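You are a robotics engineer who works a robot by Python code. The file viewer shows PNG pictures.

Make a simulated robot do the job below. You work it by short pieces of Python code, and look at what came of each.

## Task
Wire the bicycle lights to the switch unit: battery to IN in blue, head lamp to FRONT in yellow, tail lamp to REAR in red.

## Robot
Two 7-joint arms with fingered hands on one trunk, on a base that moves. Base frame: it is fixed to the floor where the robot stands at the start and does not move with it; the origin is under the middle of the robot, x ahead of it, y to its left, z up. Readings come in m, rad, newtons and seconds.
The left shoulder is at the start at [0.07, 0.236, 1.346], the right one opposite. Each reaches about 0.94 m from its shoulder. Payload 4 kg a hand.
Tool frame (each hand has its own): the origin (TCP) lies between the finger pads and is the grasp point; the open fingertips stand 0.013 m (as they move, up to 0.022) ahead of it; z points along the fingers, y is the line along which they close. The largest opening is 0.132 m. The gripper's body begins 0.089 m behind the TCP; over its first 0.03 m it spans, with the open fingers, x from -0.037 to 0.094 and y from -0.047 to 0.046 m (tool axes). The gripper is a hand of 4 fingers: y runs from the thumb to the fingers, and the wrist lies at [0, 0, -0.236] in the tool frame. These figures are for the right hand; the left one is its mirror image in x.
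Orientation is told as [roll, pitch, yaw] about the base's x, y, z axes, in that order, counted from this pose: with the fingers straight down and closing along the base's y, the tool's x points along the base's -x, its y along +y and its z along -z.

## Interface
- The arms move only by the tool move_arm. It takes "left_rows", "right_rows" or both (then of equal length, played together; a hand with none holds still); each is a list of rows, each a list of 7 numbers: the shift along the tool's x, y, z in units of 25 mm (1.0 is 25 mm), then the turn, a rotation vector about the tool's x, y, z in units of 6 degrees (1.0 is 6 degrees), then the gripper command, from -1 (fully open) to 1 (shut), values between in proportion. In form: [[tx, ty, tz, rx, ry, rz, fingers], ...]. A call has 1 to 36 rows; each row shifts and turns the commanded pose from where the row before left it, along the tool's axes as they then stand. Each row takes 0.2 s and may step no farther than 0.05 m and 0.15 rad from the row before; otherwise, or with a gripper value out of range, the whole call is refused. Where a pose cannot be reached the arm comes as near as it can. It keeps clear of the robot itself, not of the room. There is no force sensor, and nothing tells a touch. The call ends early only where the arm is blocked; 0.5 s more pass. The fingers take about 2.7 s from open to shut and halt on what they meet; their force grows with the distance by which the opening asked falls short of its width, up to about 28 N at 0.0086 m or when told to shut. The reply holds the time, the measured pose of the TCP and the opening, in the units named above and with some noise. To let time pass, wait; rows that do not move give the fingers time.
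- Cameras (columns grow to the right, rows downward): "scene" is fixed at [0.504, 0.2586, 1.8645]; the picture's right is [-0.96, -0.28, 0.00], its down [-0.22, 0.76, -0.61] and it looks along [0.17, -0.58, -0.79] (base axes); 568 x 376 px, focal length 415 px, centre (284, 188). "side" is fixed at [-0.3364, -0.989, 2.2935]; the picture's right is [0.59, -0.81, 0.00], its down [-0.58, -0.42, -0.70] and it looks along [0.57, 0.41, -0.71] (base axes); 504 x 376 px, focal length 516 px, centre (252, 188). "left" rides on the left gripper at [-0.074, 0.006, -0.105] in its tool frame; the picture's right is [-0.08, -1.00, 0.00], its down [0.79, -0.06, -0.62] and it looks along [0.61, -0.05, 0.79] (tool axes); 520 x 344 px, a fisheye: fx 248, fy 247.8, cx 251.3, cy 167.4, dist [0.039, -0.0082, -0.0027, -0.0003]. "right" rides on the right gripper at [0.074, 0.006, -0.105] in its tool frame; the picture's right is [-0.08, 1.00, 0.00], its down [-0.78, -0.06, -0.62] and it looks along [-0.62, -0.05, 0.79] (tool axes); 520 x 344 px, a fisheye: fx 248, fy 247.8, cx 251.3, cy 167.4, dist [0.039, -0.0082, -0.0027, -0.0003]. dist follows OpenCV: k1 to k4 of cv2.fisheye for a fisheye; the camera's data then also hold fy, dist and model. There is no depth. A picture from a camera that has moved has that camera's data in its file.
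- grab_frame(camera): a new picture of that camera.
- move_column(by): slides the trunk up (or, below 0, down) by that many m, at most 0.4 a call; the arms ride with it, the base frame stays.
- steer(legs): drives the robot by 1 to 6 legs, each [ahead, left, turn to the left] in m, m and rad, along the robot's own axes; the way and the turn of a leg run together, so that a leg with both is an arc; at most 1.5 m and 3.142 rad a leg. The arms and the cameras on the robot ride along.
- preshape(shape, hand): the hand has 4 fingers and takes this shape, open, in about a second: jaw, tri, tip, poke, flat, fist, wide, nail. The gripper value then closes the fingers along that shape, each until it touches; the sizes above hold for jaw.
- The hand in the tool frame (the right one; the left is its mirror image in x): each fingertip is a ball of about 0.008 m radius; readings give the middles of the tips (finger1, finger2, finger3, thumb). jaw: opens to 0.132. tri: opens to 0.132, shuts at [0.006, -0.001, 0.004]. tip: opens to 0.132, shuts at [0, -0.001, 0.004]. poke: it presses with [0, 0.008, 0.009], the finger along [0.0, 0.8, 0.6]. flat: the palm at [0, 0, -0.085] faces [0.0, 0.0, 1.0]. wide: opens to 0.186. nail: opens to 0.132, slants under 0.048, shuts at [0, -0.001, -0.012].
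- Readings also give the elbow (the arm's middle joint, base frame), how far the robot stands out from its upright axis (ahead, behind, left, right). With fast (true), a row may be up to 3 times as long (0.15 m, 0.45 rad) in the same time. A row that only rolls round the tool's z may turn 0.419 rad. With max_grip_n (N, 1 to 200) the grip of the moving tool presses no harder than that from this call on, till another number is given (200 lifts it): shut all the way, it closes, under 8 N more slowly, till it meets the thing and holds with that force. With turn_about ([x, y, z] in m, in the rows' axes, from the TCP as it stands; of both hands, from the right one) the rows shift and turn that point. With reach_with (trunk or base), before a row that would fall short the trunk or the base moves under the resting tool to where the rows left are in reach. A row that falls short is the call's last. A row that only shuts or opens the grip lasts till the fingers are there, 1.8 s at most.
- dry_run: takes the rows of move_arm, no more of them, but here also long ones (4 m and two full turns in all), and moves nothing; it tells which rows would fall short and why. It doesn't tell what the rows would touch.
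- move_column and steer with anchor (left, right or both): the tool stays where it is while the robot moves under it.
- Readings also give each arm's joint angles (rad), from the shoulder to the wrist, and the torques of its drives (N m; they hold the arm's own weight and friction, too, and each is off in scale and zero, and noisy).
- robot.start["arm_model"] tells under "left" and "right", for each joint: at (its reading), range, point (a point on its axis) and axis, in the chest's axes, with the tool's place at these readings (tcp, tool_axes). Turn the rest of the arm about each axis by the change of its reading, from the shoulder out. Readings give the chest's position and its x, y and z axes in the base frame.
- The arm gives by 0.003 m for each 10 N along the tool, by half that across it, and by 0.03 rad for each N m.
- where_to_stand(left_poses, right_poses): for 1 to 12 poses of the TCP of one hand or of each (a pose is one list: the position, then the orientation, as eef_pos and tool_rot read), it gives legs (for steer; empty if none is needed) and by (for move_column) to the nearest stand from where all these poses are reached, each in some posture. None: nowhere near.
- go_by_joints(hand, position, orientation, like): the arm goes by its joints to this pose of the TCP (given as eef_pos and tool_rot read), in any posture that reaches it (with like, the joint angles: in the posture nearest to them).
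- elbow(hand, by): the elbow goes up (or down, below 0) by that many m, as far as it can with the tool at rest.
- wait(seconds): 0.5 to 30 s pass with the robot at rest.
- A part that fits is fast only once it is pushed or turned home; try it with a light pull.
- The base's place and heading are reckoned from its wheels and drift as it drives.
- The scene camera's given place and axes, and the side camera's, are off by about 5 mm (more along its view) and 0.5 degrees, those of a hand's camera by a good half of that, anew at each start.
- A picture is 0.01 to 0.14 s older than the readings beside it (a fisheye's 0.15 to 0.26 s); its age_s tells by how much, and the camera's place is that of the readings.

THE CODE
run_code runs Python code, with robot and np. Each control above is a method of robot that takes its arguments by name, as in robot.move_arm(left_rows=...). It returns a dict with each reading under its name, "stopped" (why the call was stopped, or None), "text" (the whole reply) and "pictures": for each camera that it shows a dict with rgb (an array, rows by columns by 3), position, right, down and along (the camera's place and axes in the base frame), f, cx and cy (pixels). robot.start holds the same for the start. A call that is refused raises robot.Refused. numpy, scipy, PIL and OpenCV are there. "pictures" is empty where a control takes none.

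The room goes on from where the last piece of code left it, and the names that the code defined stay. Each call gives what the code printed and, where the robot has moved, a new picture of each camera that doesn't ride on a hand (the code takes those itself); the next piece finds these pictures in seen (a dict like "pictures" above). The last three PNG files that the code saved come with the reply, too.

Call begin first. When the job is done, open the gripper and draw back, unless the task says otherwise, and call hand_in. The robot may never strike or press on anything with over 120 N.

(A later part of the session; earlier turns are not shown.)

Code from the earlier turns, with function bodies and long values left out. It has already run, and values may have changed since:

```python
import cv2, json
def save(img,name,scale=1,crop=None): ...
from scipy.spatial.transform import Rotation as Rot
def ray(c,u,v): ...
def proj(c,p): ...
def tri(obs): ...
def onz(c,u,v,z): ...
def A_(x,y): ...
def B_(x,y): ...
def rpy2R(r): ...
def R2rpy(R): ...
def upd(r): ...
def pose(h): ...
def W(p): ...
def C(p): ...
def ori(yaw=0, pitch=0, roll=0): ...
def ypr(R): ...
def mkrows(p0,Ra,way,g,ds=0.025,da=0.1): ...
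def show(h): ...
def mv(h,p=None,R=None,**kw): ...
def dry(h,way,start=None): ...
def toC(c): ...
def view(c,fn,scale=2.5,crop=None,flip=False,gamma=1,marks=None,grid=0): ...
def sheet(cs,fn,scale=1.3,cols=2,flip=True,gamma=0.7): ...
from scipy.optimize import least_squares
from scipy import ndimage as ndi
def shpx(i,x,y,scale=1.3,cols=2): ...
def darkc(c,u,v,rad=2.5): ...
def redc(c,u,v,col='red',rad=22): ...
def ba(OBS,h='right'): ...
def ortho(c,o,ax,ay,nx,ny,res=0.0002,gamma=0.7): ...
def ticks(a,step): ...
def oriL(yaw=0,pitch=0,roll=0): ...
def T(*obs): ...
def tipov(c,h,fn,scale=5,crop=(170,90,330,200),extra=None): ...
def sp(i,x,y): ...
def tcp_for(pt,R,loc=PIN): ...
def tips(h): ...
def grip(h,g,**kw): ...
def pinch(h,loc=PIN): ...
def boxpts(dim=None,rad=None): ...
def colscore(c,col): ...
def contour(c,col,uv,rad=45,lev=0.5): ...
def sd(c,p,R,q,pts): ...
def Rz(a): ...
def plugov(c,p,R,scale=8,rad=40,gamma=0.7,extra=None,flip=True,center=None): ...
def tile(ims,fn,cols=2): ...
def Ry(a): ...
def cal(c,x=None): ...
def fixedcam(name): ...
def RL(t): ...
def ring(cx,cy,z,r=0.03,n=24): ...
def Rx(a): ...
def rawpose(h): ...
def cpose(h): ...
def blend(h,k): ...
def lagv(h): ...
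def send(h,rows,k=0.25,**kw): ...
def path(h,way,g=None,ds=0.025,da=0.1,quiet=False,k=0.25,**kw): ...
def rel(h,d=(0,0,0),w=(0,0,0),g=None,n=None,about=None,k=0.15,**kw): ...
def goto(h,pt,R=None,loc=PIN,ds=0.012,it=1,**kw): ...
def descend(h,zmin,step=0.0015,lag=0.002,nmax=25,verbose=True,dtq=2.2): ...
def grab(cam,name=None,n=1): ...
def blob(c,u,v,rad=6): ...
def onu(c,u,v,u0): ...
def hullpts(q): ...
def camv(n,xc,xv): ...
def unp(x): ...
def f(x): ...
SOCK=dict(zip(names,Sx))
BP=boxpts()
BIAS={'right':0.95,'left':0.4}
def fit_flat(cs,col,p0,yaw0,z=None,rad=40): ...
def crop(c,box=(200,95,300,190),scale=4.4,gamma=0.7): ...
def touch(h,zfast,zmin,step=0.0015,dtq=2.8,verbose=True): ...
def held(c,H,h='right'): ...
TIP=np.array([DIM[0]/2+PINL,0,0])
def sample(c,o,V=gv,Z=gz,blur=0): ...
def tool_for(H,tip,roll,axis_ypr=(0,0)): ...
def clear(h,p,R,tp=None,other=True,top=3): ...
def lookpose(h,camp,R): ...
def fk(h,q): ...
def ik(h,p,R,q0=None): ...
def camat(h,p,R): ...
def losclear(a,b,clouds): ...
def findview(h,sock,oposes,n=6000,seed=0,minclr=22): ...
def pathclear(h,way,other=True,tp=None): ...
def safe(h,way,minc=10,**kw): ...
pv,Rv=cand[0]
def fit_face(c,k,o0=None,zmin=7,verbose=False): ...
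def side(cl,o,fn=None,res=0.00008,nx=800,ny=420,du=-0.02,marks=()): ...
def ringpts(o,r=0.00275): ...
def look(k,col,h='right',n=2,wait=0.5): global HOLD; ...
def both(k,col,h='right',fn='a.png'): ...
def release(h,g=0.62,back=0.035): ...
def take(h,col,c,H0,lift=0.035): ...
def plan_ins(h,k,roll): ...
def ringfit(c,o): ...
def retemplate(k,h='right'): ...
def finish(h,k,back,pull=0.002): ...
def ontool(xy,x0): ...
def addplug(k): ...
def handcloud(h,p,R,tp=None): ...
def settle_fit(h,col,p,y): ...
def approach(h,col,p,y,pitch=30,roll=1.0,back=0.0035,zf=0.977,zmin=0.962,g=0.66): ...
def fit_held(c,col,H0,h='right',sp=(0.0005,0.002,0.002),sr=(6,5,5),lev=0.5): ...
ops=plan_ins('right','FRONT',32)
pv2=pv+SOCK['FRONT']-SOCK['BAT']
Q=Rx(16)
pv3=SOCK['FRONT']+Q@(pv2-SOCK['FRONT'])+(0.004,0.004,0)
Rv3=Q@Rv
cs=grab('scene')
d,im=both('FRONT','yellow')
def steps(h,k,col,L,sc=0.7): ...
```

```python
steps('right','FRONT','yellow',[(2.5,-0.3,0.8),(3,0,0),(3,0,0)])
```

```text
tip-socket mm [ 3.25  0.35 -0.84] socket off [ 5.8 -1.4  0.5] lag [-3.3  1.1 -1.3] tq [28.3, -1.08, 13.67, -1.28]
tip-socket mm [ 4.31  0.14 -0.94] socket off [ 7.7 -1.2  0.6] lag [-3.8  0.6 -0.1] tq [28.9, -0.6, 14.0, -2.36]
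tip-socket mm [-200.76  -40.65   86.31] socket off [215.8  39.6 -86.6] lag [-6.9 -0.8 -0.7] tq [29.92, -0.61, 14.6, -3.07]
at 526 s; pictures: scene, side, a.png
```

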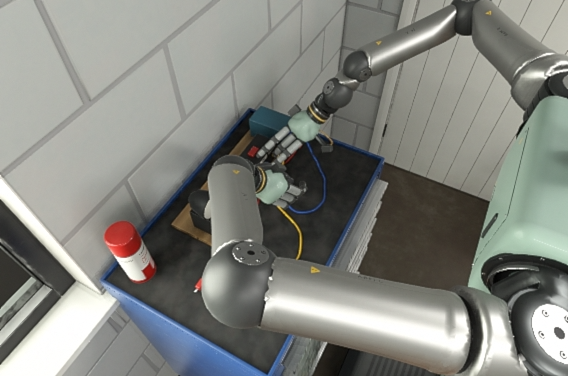

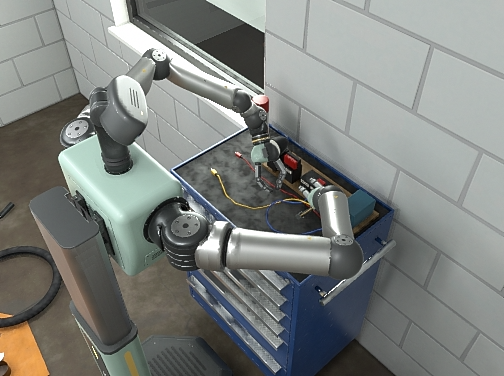

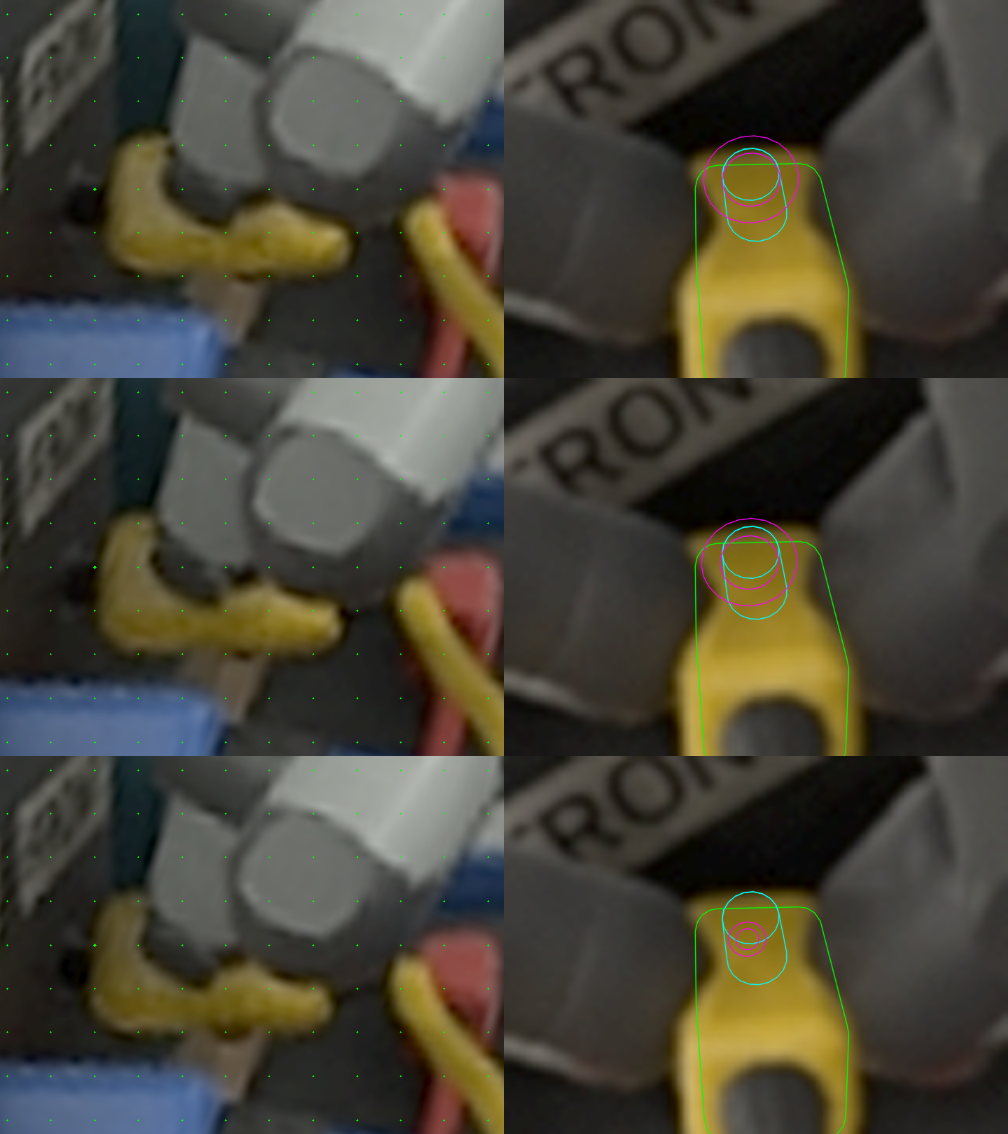

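```python
steps('right','FRONT','yellow',[(2.5,0,0.2),(2,0,0)])
```

```text
tip-socket mm [10.37 -6.9   3.54] socket off [ 7.2  5.9 -3.6] lag [-5.4  0.9 -0.8] tq [30.36, -0.59, 14.92, -2.47]
tip-socket mm [11.47 -6.7   3.16] socket off [ 8.1  5.7 -3.3] lag [-7.2  0.8 -0.9] tq [31.41, -0.19, 15.28, -3.49]
at 528 s; pictures: scene, side, a.png
```

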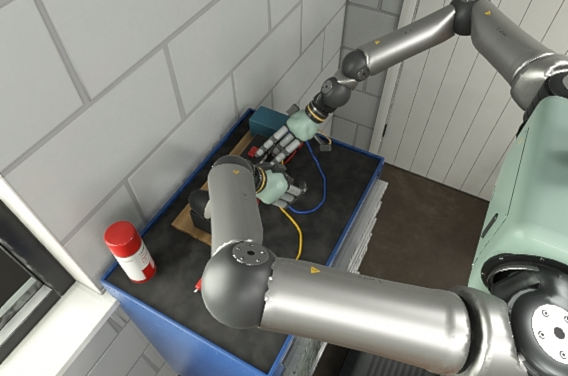

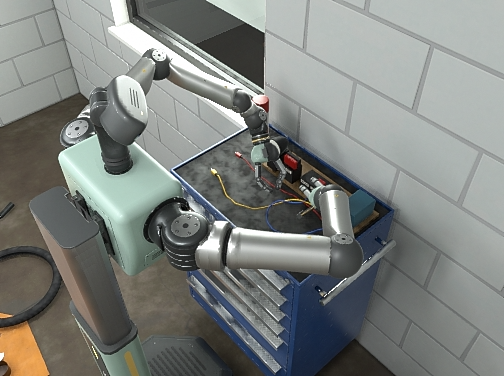

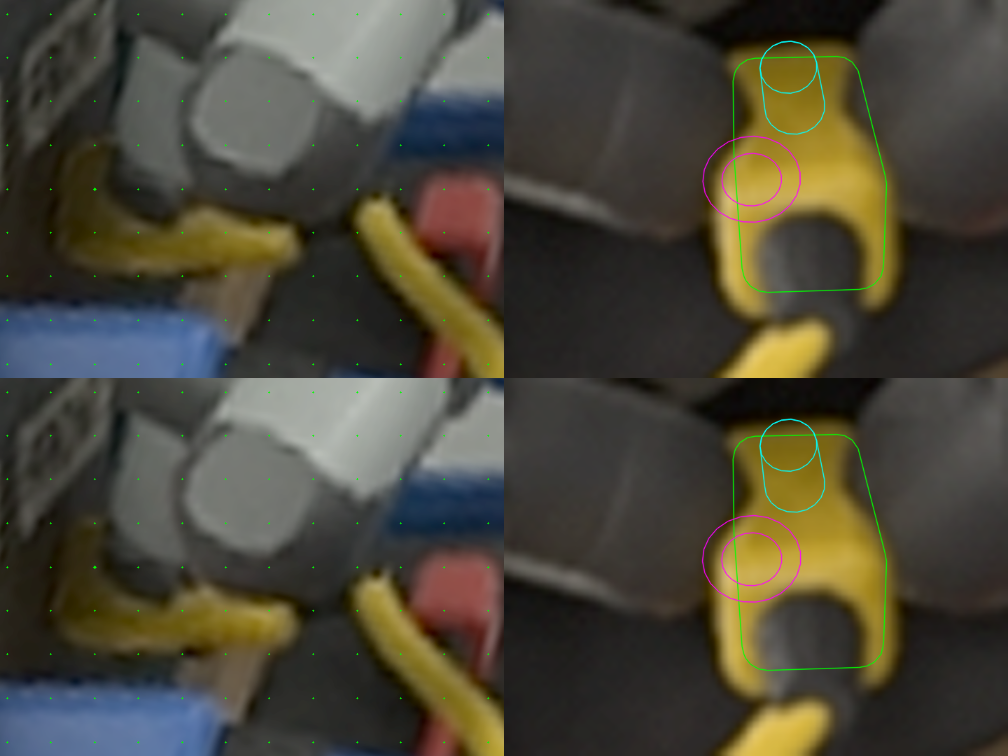

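```python
finish('right','FRONT',0.0085);addplug('FRONT')
```

```text
neutral [ 0.5  0.2 -0.8] [25.84, -1.52, 12.21, 1.46]
pull [ 2.2  0.3 -0.7] [24.4, -1.44, 11.32, 2.46]
at 536 s; pictures: scene, side, a.png, b.png
```

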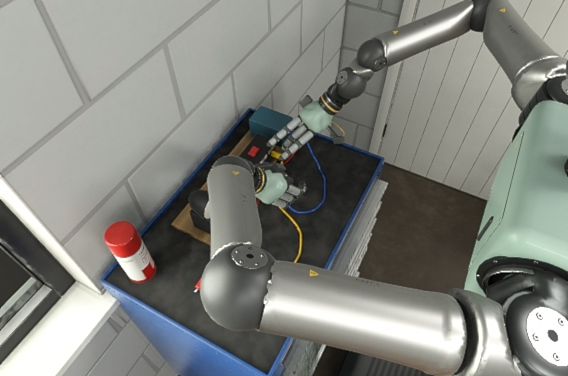

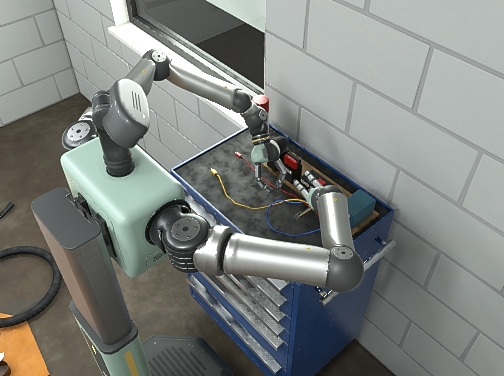

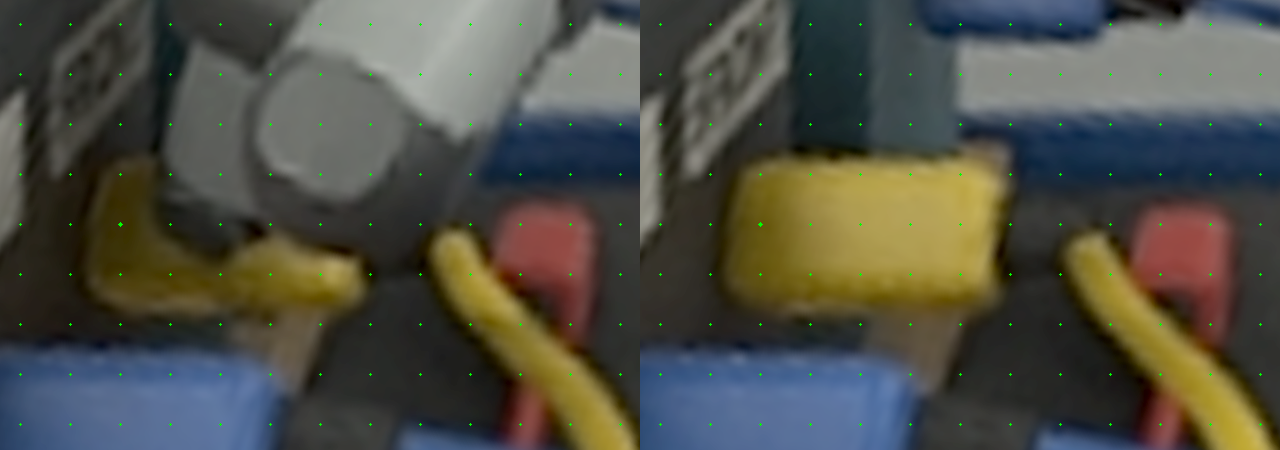

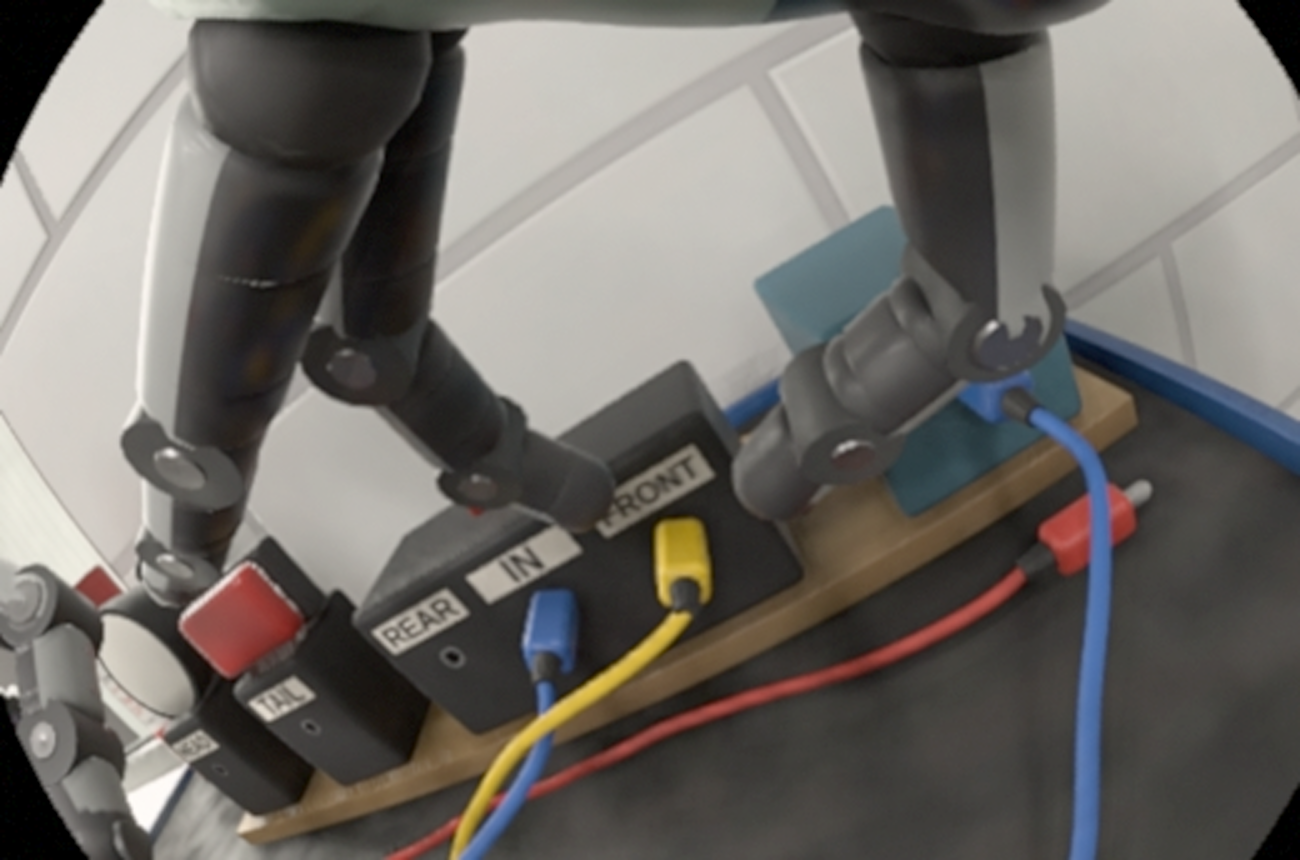

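```python
safe('left',[(pv3+(-0.01,0.08,0.05),Rv3),((0.70,0.14,1.19),oriL(-70,45)),((0.70,0.34,1.2),oriL(-45,25))],minc=15)
safe('right',[((0.73,-0.33,1.13),ori(10,30,10))],minc=10)
cs=cal(grab('scene'));inv=view(cs,'b.png',5,(170,110,380,330))
pa=onz(cs,*redc(cs,250,304,'yellow'),0.967);print(pa)
```

```text
{'hand': 36.4, 'headlamp': 40.7, 'taillens': 53.5, 'head': 65.0} every row is in reach
left p [0.7001 0.3405 1.2003] ypr [135.1 -25.1   0. ] gap 0.01 q [2.384, 1.379, -2.089, 1.588, -1.473, 0.393, -0.536] elb [0.327 0.424 1.408]
   err mm [0.1 0.5 0.3] lag [0.2 1.5 1. ]
{'plugFRONT': 30.8, 'cabFRONT': 35.1, 'switch': 36.4, 'plugBAT': 36.5} every row is in reach
right p [ 0.7295 -0.3297  1.1298] ypr [10.  30.1 10. ] gap 0.0248 q [1.925, 1.019, -1.824, 2.203, -1.066, -0.169, 0.951] elb [ 0.449 -0.659  1.414]
   err mm [-0.5  0.3 -0.2] lag [-1.5  1.  -0.6]
[0.6757 0.084  0.967 ]
at 544 s; pictures: scene, side, b.png
```

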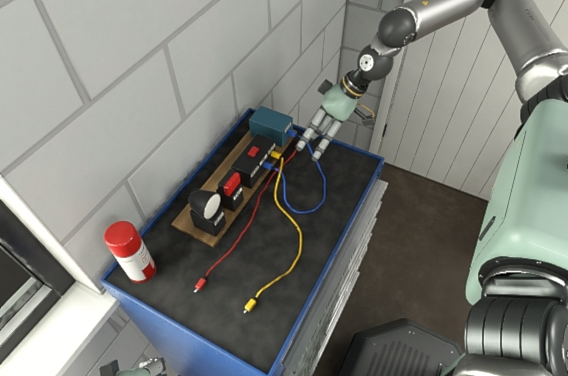

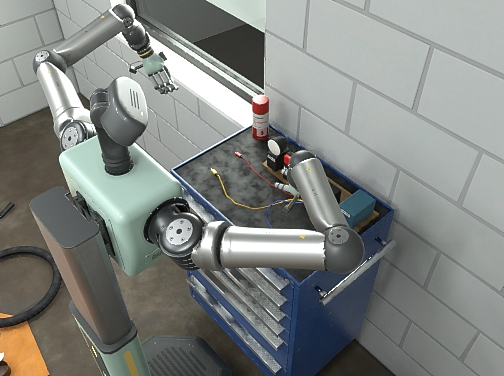

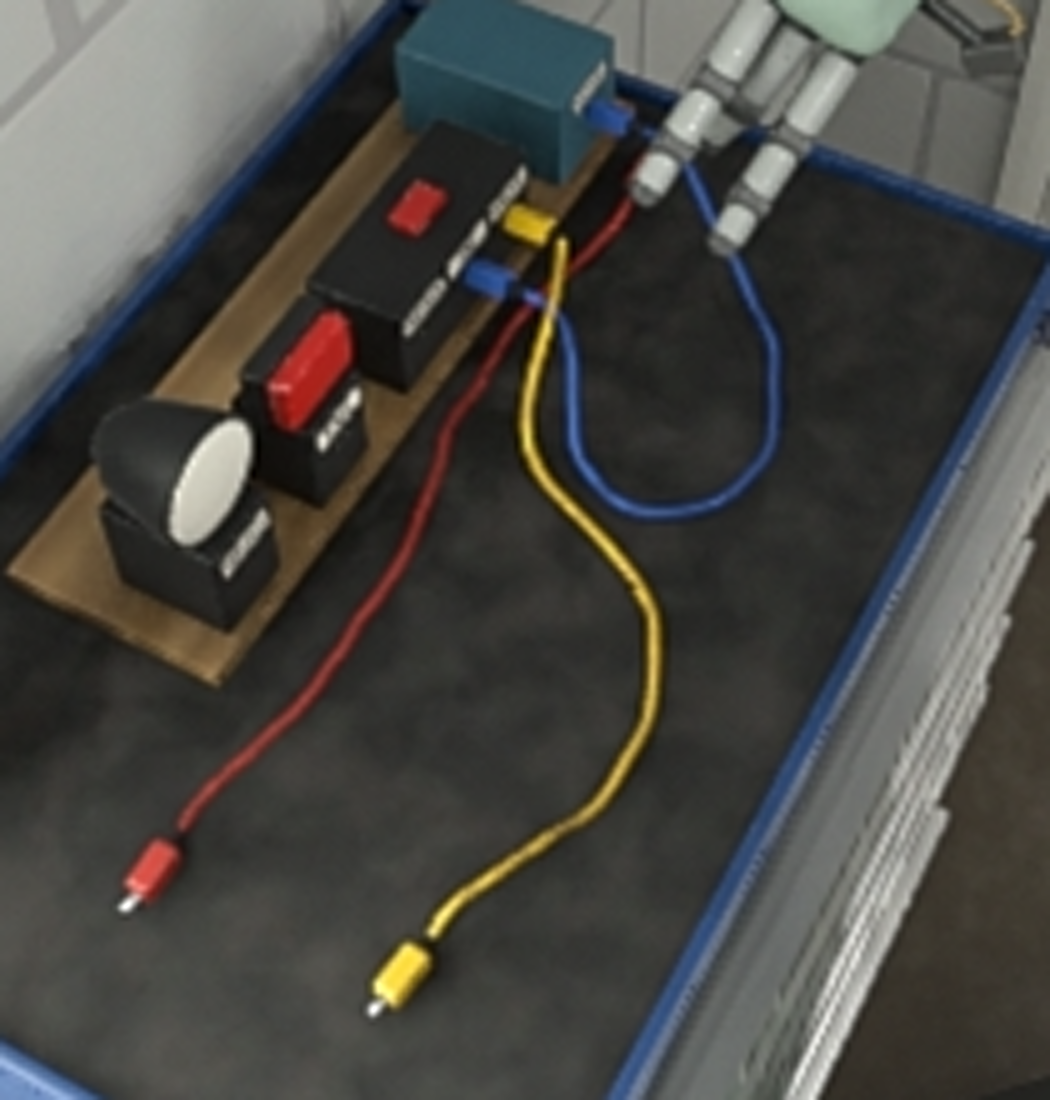

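```python
Rq=ori(88,30,1)
safe('right',[((0.68,-0.06,1.09),ori(70,30)),(tcp_for(pa+(0,-0.01,0.04),Rq),Rq)],minc=12)
upd(robot.wait(seconds=0.6));blend('right',0.4);c=grab('right',n=2)
p,y,e=fit_flat([c],'yellow',pa,88,z=0.968);print(p,y,e)
c,HOLD0,p,y,d=approach('right','yellow',p,y)
tipov(c,'right','a.png',4,(100,70,400,230))
```

```text
{'table': 35.4, 'cabIN': 98.5, 'headlamp': 100.3, 'cabFRONT': 101.0} every row is in reach
right p [0.6752 0.0724 1.0099] ypr [88.1 30.   0.9] gap 0.0248 q [1.66, -0.005, -1.904, 1.485, -0.714, 0.131, 0.021] elb [ 0.597 -0.35   1.367]
   err mm [ 0.3  0.4 -0.6] lag [ 0.9  1.2 -1.9]
[0.6735 0.0837 0.968 ] 83.97031669518408 0.9854900347730322
fit [0.6753 0.0826 0.968 ] 82.0 0.24
fit [0.6738 0.0819 0.968 ] 77.0 1.4
z 0.9754 lag -0.8 dq -0.5 | z 0.9739 lag 0.0 dq 0.1 | z 0.9724 lag -0.7 dq 0.0 | z 0.9709 lag 0.3 dq -0.6 | z 0.9694 lag 2.6 dq -2.7
plug-pinch in plug axes mm [ 6.1  0.  -4.8] yaw 78.5 [76.9 30.   1.1] lag [-0.2  1.2  2.7] 0.38
at 557 s; pictures: scene, side, a.png
```

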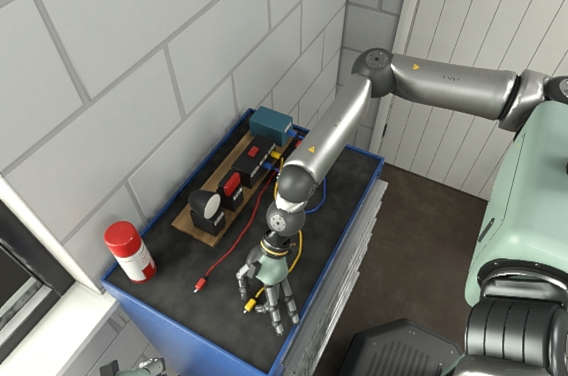

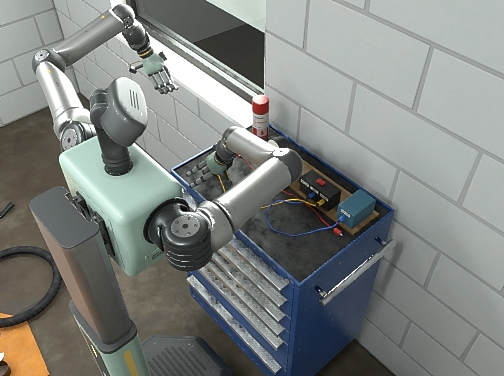

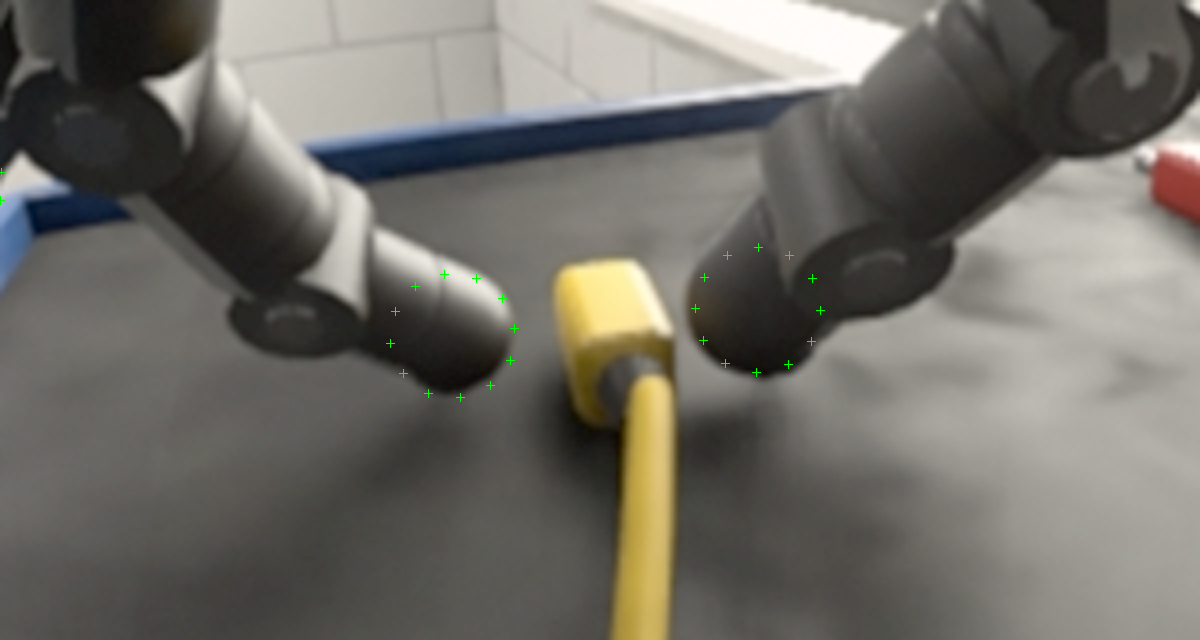

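```python
def contour(c,col,uv,rad=45,lev=0.5):
    s=colscore(c,col);k=4
    x0=int(max(0,uv[0]-rad));y0=int(max(0,uv[1]-rad));w=s[y0:int(uv[1]+rad),x0:int(uv[0]+rad)]
    w=cv2.resize(w,None,fx=k,fy=k,interpolation=cv2.INTER_CUBIC)
    cx=int((uv[0]-x0)*k);cy=int((uv[1]-y0)*k);sl=np.s_[max(0,cy-40):cy+40,max(0,cx-40):cx+40]
    loc=w[sl];hi=np.percentile(loc[loc>0.45*loc.max()],40);lo=np.median(w[w<0.3*hi])
    m=w>lo+lev*(hi-lo);l,n=ndi.label(m)
    sz=ndi.sum(np.ones_like(loc),l[sl],range(1,n+1));m=l==(1+int(np.argmax(sz)))
    cs,_=cv2.findContours(m.astype(np.uint8),cv2.RETR_EXTERNAL,cv2.CHAIN_APPROX_NONE)
    return (max(cs,key=len)[::3,0,:]+.5)/k-.5+(x0,y0)
def plugcontour(c,col,p,R,margin=4.0,rad=40):
    q=contour(c,col,proj(c,p),rad=rad);d=sd(c,p,R,q,BP)
    # drop what lies in the shadow of the tail, and what is far outside the model
    a=proj(c,p+R@(-0.012,0,0));b=proj(c,p+R@(-0.05,0,-0.003));t=np.clip((q-a)@(b-a)/((b-a)@(b-a)),0,3);dd=np.linalg.norm(q-a-t[:,None]*(b-a),axis=1)
    sc=248/np.linalg.norm(p-c['position'])
    q=q[(d<margin)&(dd>0.0052*sc)];return hullpts(q)
def fit_flat(cs,col,p0,yaw0,z=None,rad=40):
    cs=[cal(c) for c in cs];p0=np.array(p0,float)
    if z is not None:p0[2]=z
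    def un(x): return np.array([x[0],x[1],x[2] if z is None else z]),Rz(x[3]*1000)
    x=np.r_[p0,yaw0/1000,0]
    for margin in(8,4,2.5):
        qs=[plugcontour(c,col,*un(x),margin=margin) for c in cs]
        def f(x):
            p,R=un(x);return np.concatenate([sd(c,p,R,q,BP)-BIAS[c['cam']]-x[4]*1000 for c,q in zip(cs,qs)]+[[(x[2]-p0[2])*100,x[4]*1000/0.5]])
        s=least_squares(f,x,x_scale=0.001,loss='soft_l1',f_scale=0.6);x=s.x
    return un(x)[0],x[3]*1000,np.median(np.abs(s.fun))
c,HOLD0,p,y,d=settle_fit('right','yellow',p,86)
tile([plugov(c,p,Rz(y))],'b.png',1)
rel('right',(0,0,0.008),k=0);goto('right',np.r_[(p+Rz(y)@(-0.0035,0,0))[:2],0.978],ori(y,30,1))
touch('right',0.976,0.962);c,HOLD0,p,y,d=settle_fit('right','yellow',p,y)
tile([plugov(c,p,Rz(y))],'a.png',1)
```

```text
plug-pinch in plug axes mm [ 8.6 -1.  -4.8] yaw 82.2 [76.9 30.   1.1] lag [-0.5  1.2  2.8] 0.16
z 0.9745 lag 0.3 dq -0.2 | z 0.9730 lag 0.3 dq -0.8 | z 0.9715 lag 0.3 dq -0.7 | z 0.9700 lag 1.3 dq -1.8 | z 0.9685 lag 5.1 dq -3.7
plug-pinch in plug axes mm [ 3.  -0.3 -4.8] yaw 82.8 [82.2 30.   0.9] lag [-0.6  0.7  5.1] 0.23
at 563 s; pictures: scene, side, b.png, a.png
```

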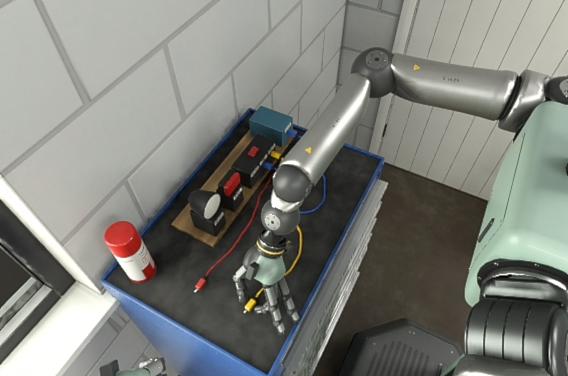

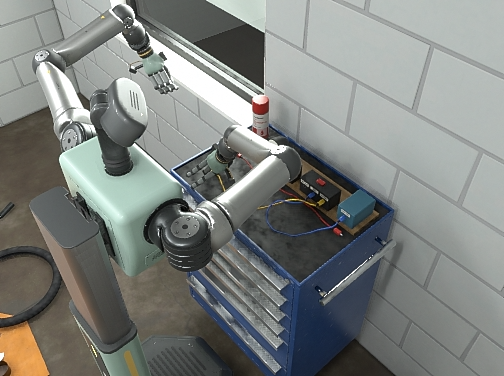

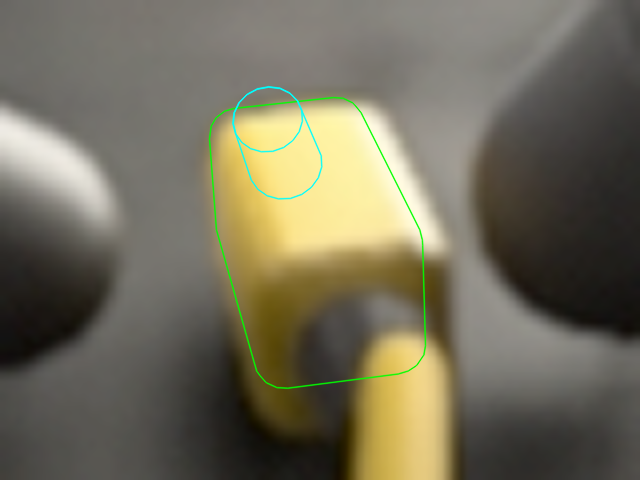

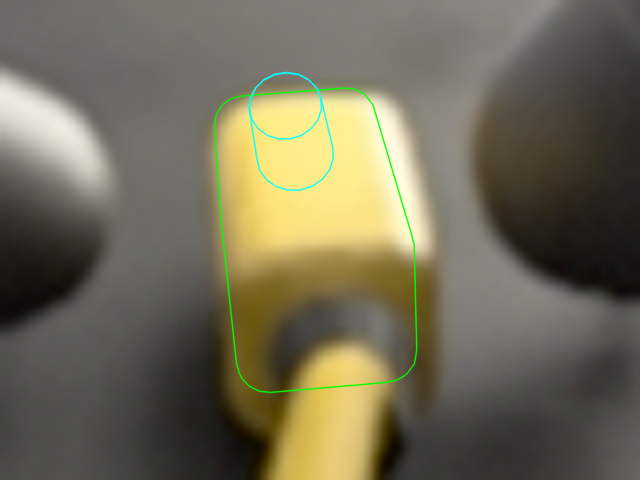

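```python
def colscore(c,col):
    a=c['rgb'].astype(float);r,g,b=a[...,0],a[...,1],a[...,2]
    s={'red':r-np.maximum(g,b),'blue':b-r,'yellow':np.minimum(r,g)-b}[col]
    return 100*np.tanh(s/(0.25*a.mean(2)+22))
c,HOLD0,p,y,d=settle_fit('right','yellow',p,y)
a=plugov(c,p,Rz(y))
if abs(d[0]-0.004)>0.0015:
    rel('right',(0,0,0.007),k=0);rel('right',Rz(y)@(d[0]-0.004,d[1],0),k=0.1)
    touch('right',0.975,0.962,dtq=2.3);c,HOLD0,p,y,d=settle_fit('right','yellow',p,y)
tile([a,plugov(c,p,Rz(y))],'a.png',2)
```

```text
plug-pinch in plug axes mm [ 0.6 -1.2 -4.8] yaw 81.9 [82.2 30.   0.9] lag [-1.1  0.6  3.2] 0.15
z 0.9737 lag 1.3 dq -1.0 | z 0.9722 lag 1.8 dq -0.9 | z 0.9707 lag 1.3 dq -1.9 | z 0.9692 lag 2.3 dq -4.9
plug-pinch in plug axes mm [ 4.6  1.1 -4.8] yaw 82.3 [82.2 30.   0.9] lag [0.5 1.4 3.3] 0.16
at 569 s; pictures: scene, side, a.png
```

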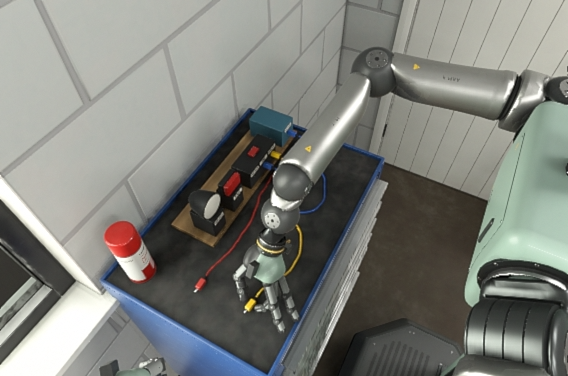

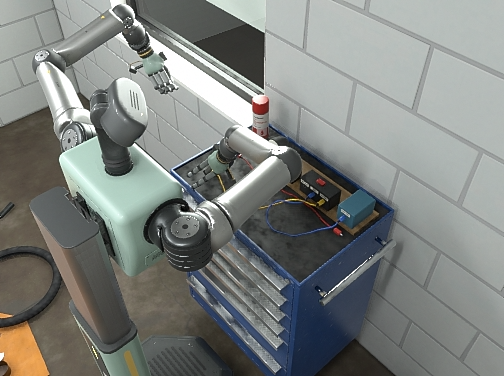

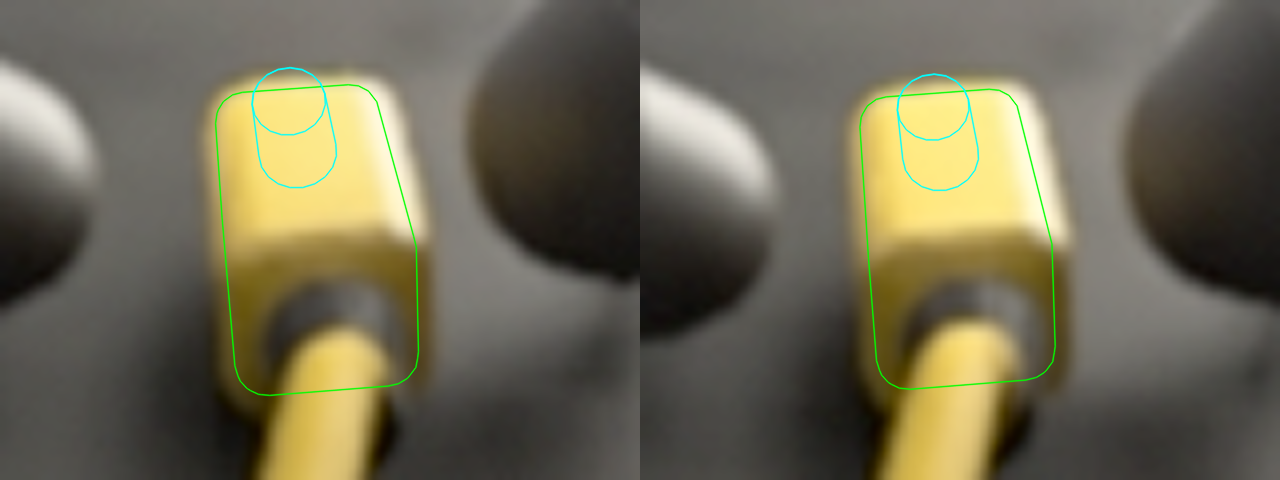

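```python
def fit_held(c,col,H0,h='right',sp=(0.0005,0.002,0.002),sr=(6,5,5)):
    c=cal(c);p0,Ra=held(c,H0,h)
    def un(x): return p0+Ra@x[:3],Ra@Rot.from_rotvec(x[3:6]).as_matrix()
    def rho(r): return np.sign(r)*np.sqrt(np.log1p((r/0.45)**2))*0.6
    def f(x,rob):
        p,R=un(x);r=sd(c,p,R,q,BP)-BIAS[c['cam']]-x[6]
        return np.r_[rho(r) if rob else r*0.7,x[:3]/sp,x[3:6]/np.radians(sr),x[6]/0.6]
    xs=[.001]*3+[.03]*3+[1];x=np.zeros(7)
    for margin,rob in((6,0),(3.5,0),(3,1)):
        q=plugcontour(c,col,*un(x),margin=margin,rad=30);x=least_squares(f,x,x_scale=xs,args=(rob,)).x
    p,R=un(x);pp,RR=c['poses'][h]
    return (RR.T@(p-pp),RR.T@R),np.r_[x[:3]*1000,np.degrees(x[3:6]),x[6]],np.median(np.abs(sd(c,p,R,q,BP)-BIAS[c['cam']]-x[6]))
rel('right',(0,0,0.0005),k=0)
HOLD,c2=take('right','yellow',c,HOLD0);print(HOLD[0]*1000)
for r_ in(10,20,27):ops=plan_ins('right','HEAD',r_)
```

```text
0.0133 [[0.0231, 0.0771, 0.0037], [0.0002, 0.0104, 0.0033], [-0.023, 0.0767, 0.0042], [-0.0004, -0.0154, 0.0023]] [ 0.241  -0.1842 -0.4026]
shift in the grip [-0.13 -1.24  0.14 -0.35 -1.46  3.06  0.81] 0.23
[-1.5072 -1.0186 10.2527]
seated clearance {'head': 10.6, 'headlamp': 13.0, 'taillens': 24.6, 'tail': 28.1} [-8.6514 27.5174 12.5602]
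seated clearance {'headlamp': 7.5, 'head': 10.6, 'taillens': 24.7, 'tail': 26.4} [-13.5686  25.584   23.5325]
seated clearance {'headlamp': 1.9, 'head': 10.6, 'tail': 25.6, 'taillens': 26.1} [-16.6767  23.755   30.9693]
at 575 s; pictures: scene, side, a.png
```

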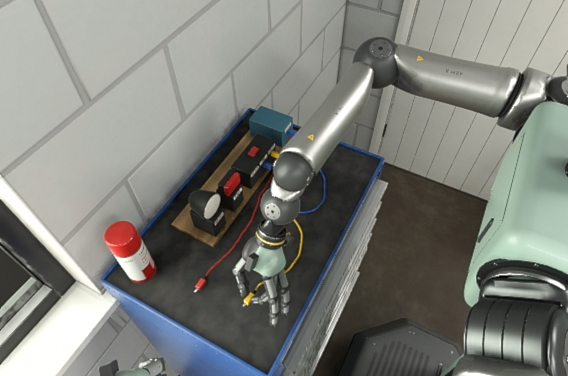

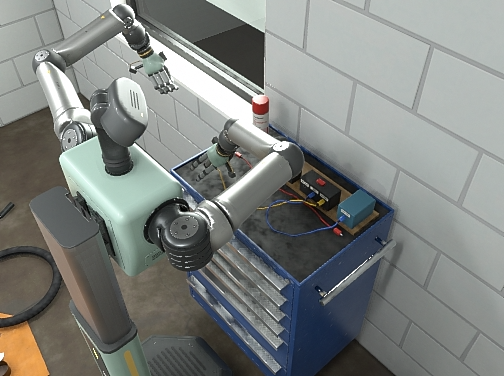

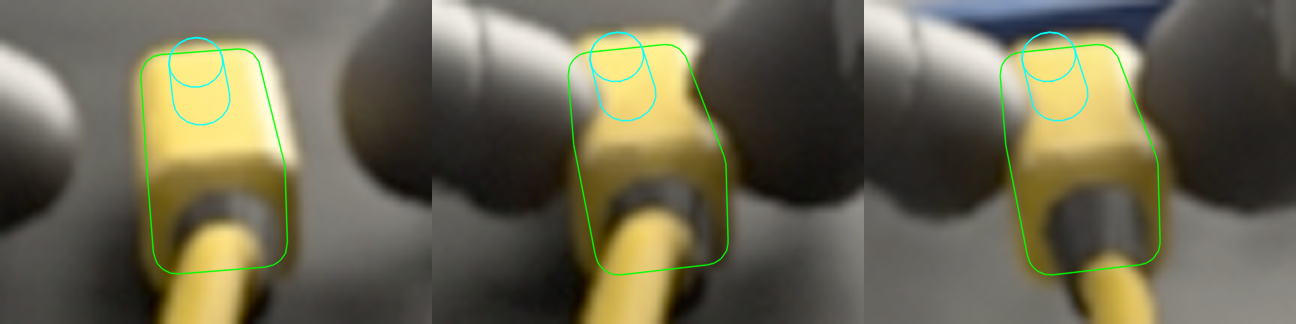

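```python
HOLD=(HOLD0[0]+np.array([0,-0.0012,0]),HOLD0[1])
ops=plan_ins('right','HEAD',13)
safe('right',[((0.70,0.02,1.03),ori(50,30,3)),(ops[0][0]+(-0.03,0,0.005),ops[0][1]),ops[0]],minc=10,ds=0.012)
upd(robot.wait(seconds=0.5));c=grab('right',n=3);H,x,e=fit_held(c,'yellow',HOLD,sr=(6,1.5,3));print(x.round(2),e);HOLD=H
tile([plugov(c,*held(c,HOLD),scale=10,rad=32)],'c.png',1)
ops=plan_ins('right','HEAD',13)
pv2=pv+SOCK['HEAD']-SOCK['BAT']+(0,0.012,-0.003)
print([clear('left',pv2,Rv,other=o) for o in ops])
safe('left',[((0.70,0.25,1.14),oriL(-70,45)),(pv2+(-0.01,0.06,0.04),Rv),(pv2,Rv)],minc=15,ds=0.02)
```

```text
seated clearance {'head': 10.3, 'headlamp': 15.1, 'taillens': 23.3, 'tail': 26.4} [-7.5158 29.1664 15.8715]
{'table': 26.0, 'headlamp': 43.7, 'head': 46.3, 'board': 52.1} every row is in reach
right p [ 0.7775 -0.0504  1.0194] ypr [-7.5 29.2 15.8] gap 0.0134 q [1.566, 0.138, -1.74, 1.621, -1.108, -0.517, 1.464] elb [ 0.6   -0.396  1.346]
   err mm [-0.1  0.5 -0.1] lag [-0.3  1.5 -0.4]
[-0.18 -0.22 -1.65  6.68 -0.45  0.95  1.34] 0.22838086591860174
seated clearance {'head': 10.3, 'headlamp': 14.4, 'taillens': 23.7, 'tail': 28.0} [-4.5826 29.2259  8.1829]
[{'table': 36.0, 'hand': 41.8, 'can': 117.9}, {'table': 36.0, 'hand': 51.5, 'can': 117.9}, {'table': 36.0, 'hand': 57.2, 'can': 117.9}]
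{'table': 36.0, 'hand': 44.4, 'can': 117.9, 'headlamp': 131.0} every row is in reach
left p [0.7103 0.0881 1.0318] ypr [ 36.7 -52.9 -30.7] gap 0.01 q [1.649, 0.902, -2.14, 1.342, -0.709, 1.147, -1.503] elb [0.486 0.348 1.357]
   err mm [-0.3  0.1 -0.1] lag [-1.   0.3 -0.4]
at 587 s; pictures: scene, side, c.png
```

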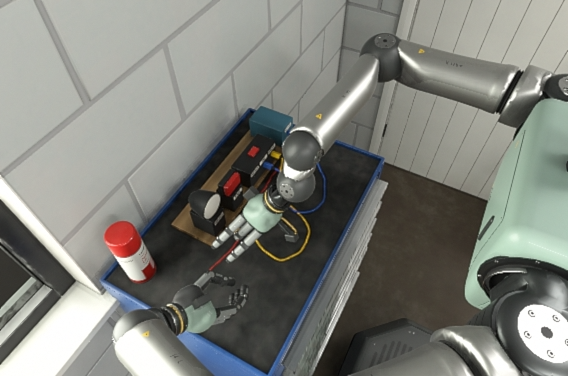

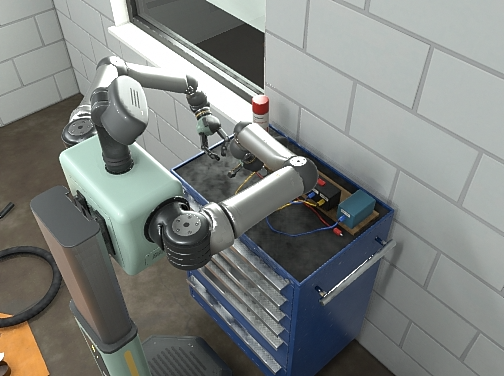

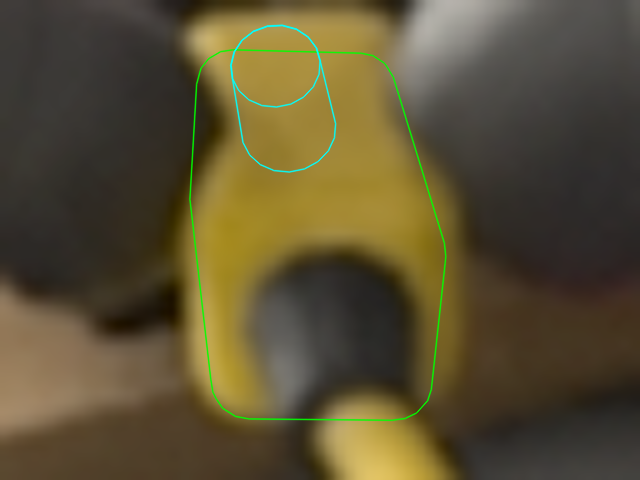

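```python
upd(robot.wait(seconds=0.5));blend('right',0.3);blend('left',0.4)
t=retemplate('HEAD')
HOLD=(HOLD0[0]+np.array([0,-0.0012,0]),HOLD0[1])
c,o,d=look('HEAD','yellow');cl=grab('left',n=3)
side(cl,SOCK['HEAD'],'a.png',res=0.00008,nx=1200,ny=600,du=-0.036)
tile([plugov(c,*held(c,HOLD),scale=9,rad=55,extra=[ringpts(o),ringpts(o,0.0045)])],'b.png',1);tile([t],'c.png',1)
```

```text
ring shift [0.  0.5 0.4] [ 0.8357 -0.0491  1.013 ]
tip-socket mm [-30.8    0.17  -2.1 ] socket off [ 0.1 -0.  -0. ] lag [-0.2  1.1 -0.6] tq [30.03, -0.28, 11.24, 0.05]
at 588 s; pictures: scene, side, a.png, b.png, c.png
```

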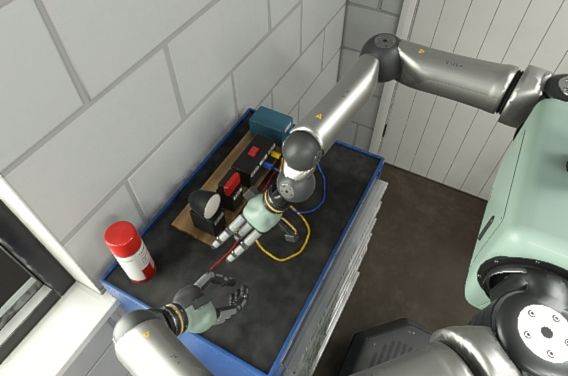

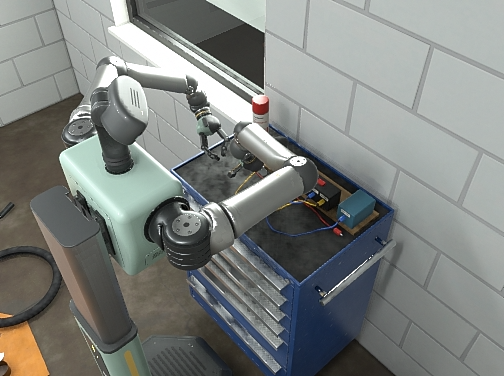

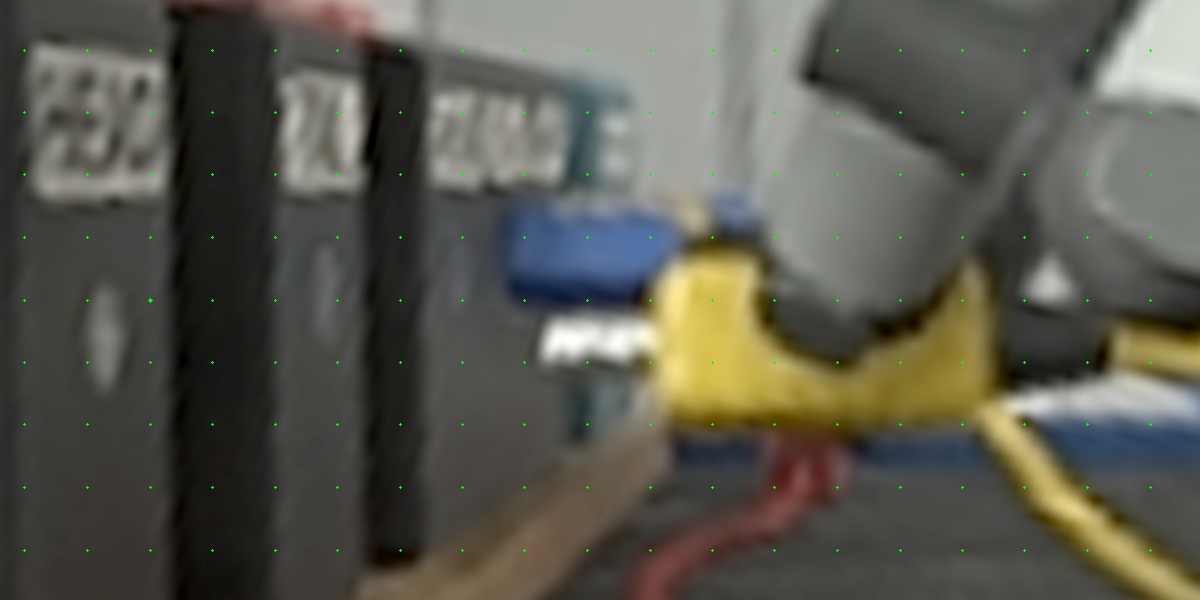

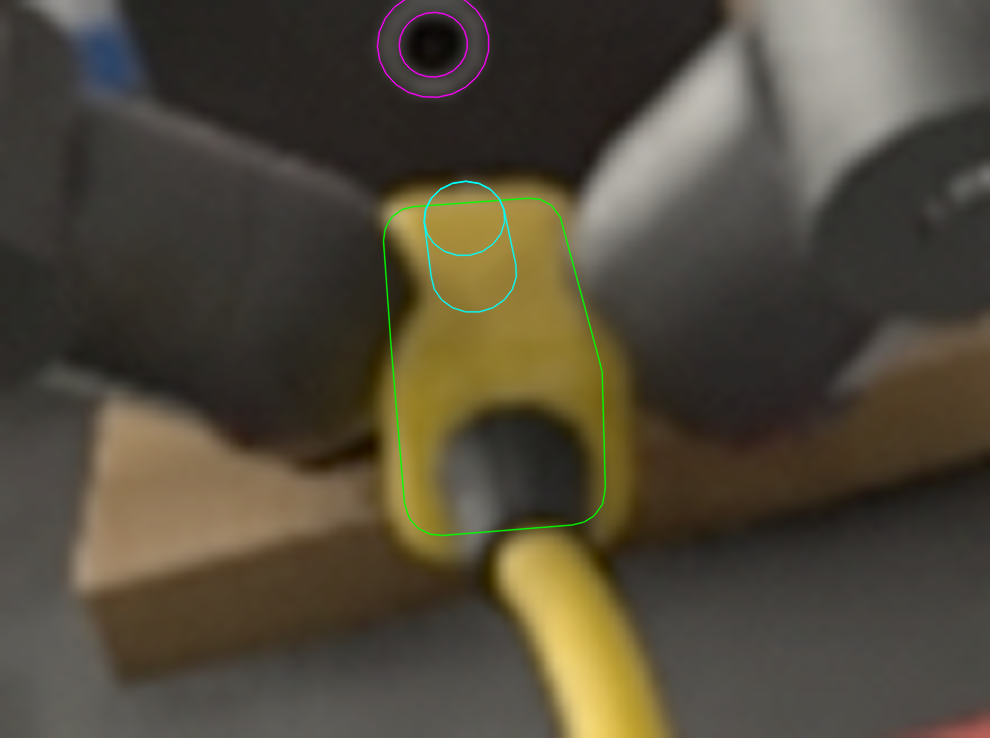

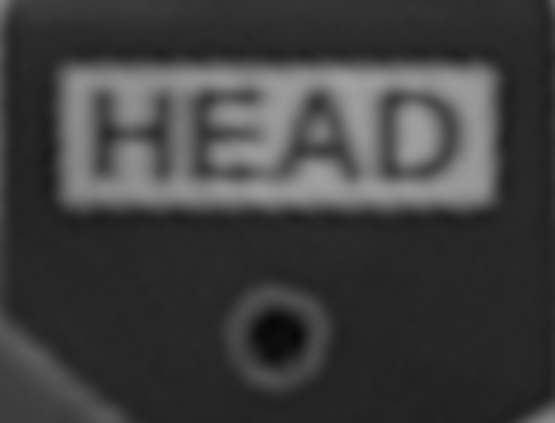

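```python
def slide(h,du,dv=0):
    global HOLD
    c=cal(dict(camat(h,*cpose(h)),cam=h,poses={h:cpose(h)}));p,R=held(c,HOLD,h);tip=p+R@TIP;r=tip-c['position'];r=r/r[0]
    HOLD=(HOLD[0]+cpose(h)[1].T@(r*du+(0,dv,0)),HOLD[1])
slide('right',-0.004,-0.0003)
c,o,d=look('HEAD','yellow',wait=0)
rel('right',(0.029,-d[1],0.0003),n=5,k=0.2)
d,im=both('HEAD','yellow');tile(im,'a.png')
```

```text
tip-socket mm [-34.77  -0.34  -0.38] socket off [ 0. -0. -0.] lag [-0.2  1.1 -0.6] tq [30.03, -0.28, 11.24, 0.05]
tip-socket mm [-7.66 -1.32  0.75] socket off [ 1.7  1.3 -1. ] lag [-1.1 -0.  -0.7] tq [30.92, -0.15, 11.43, 0.11]
at 590 s; pictures: scene, side, a.png
```

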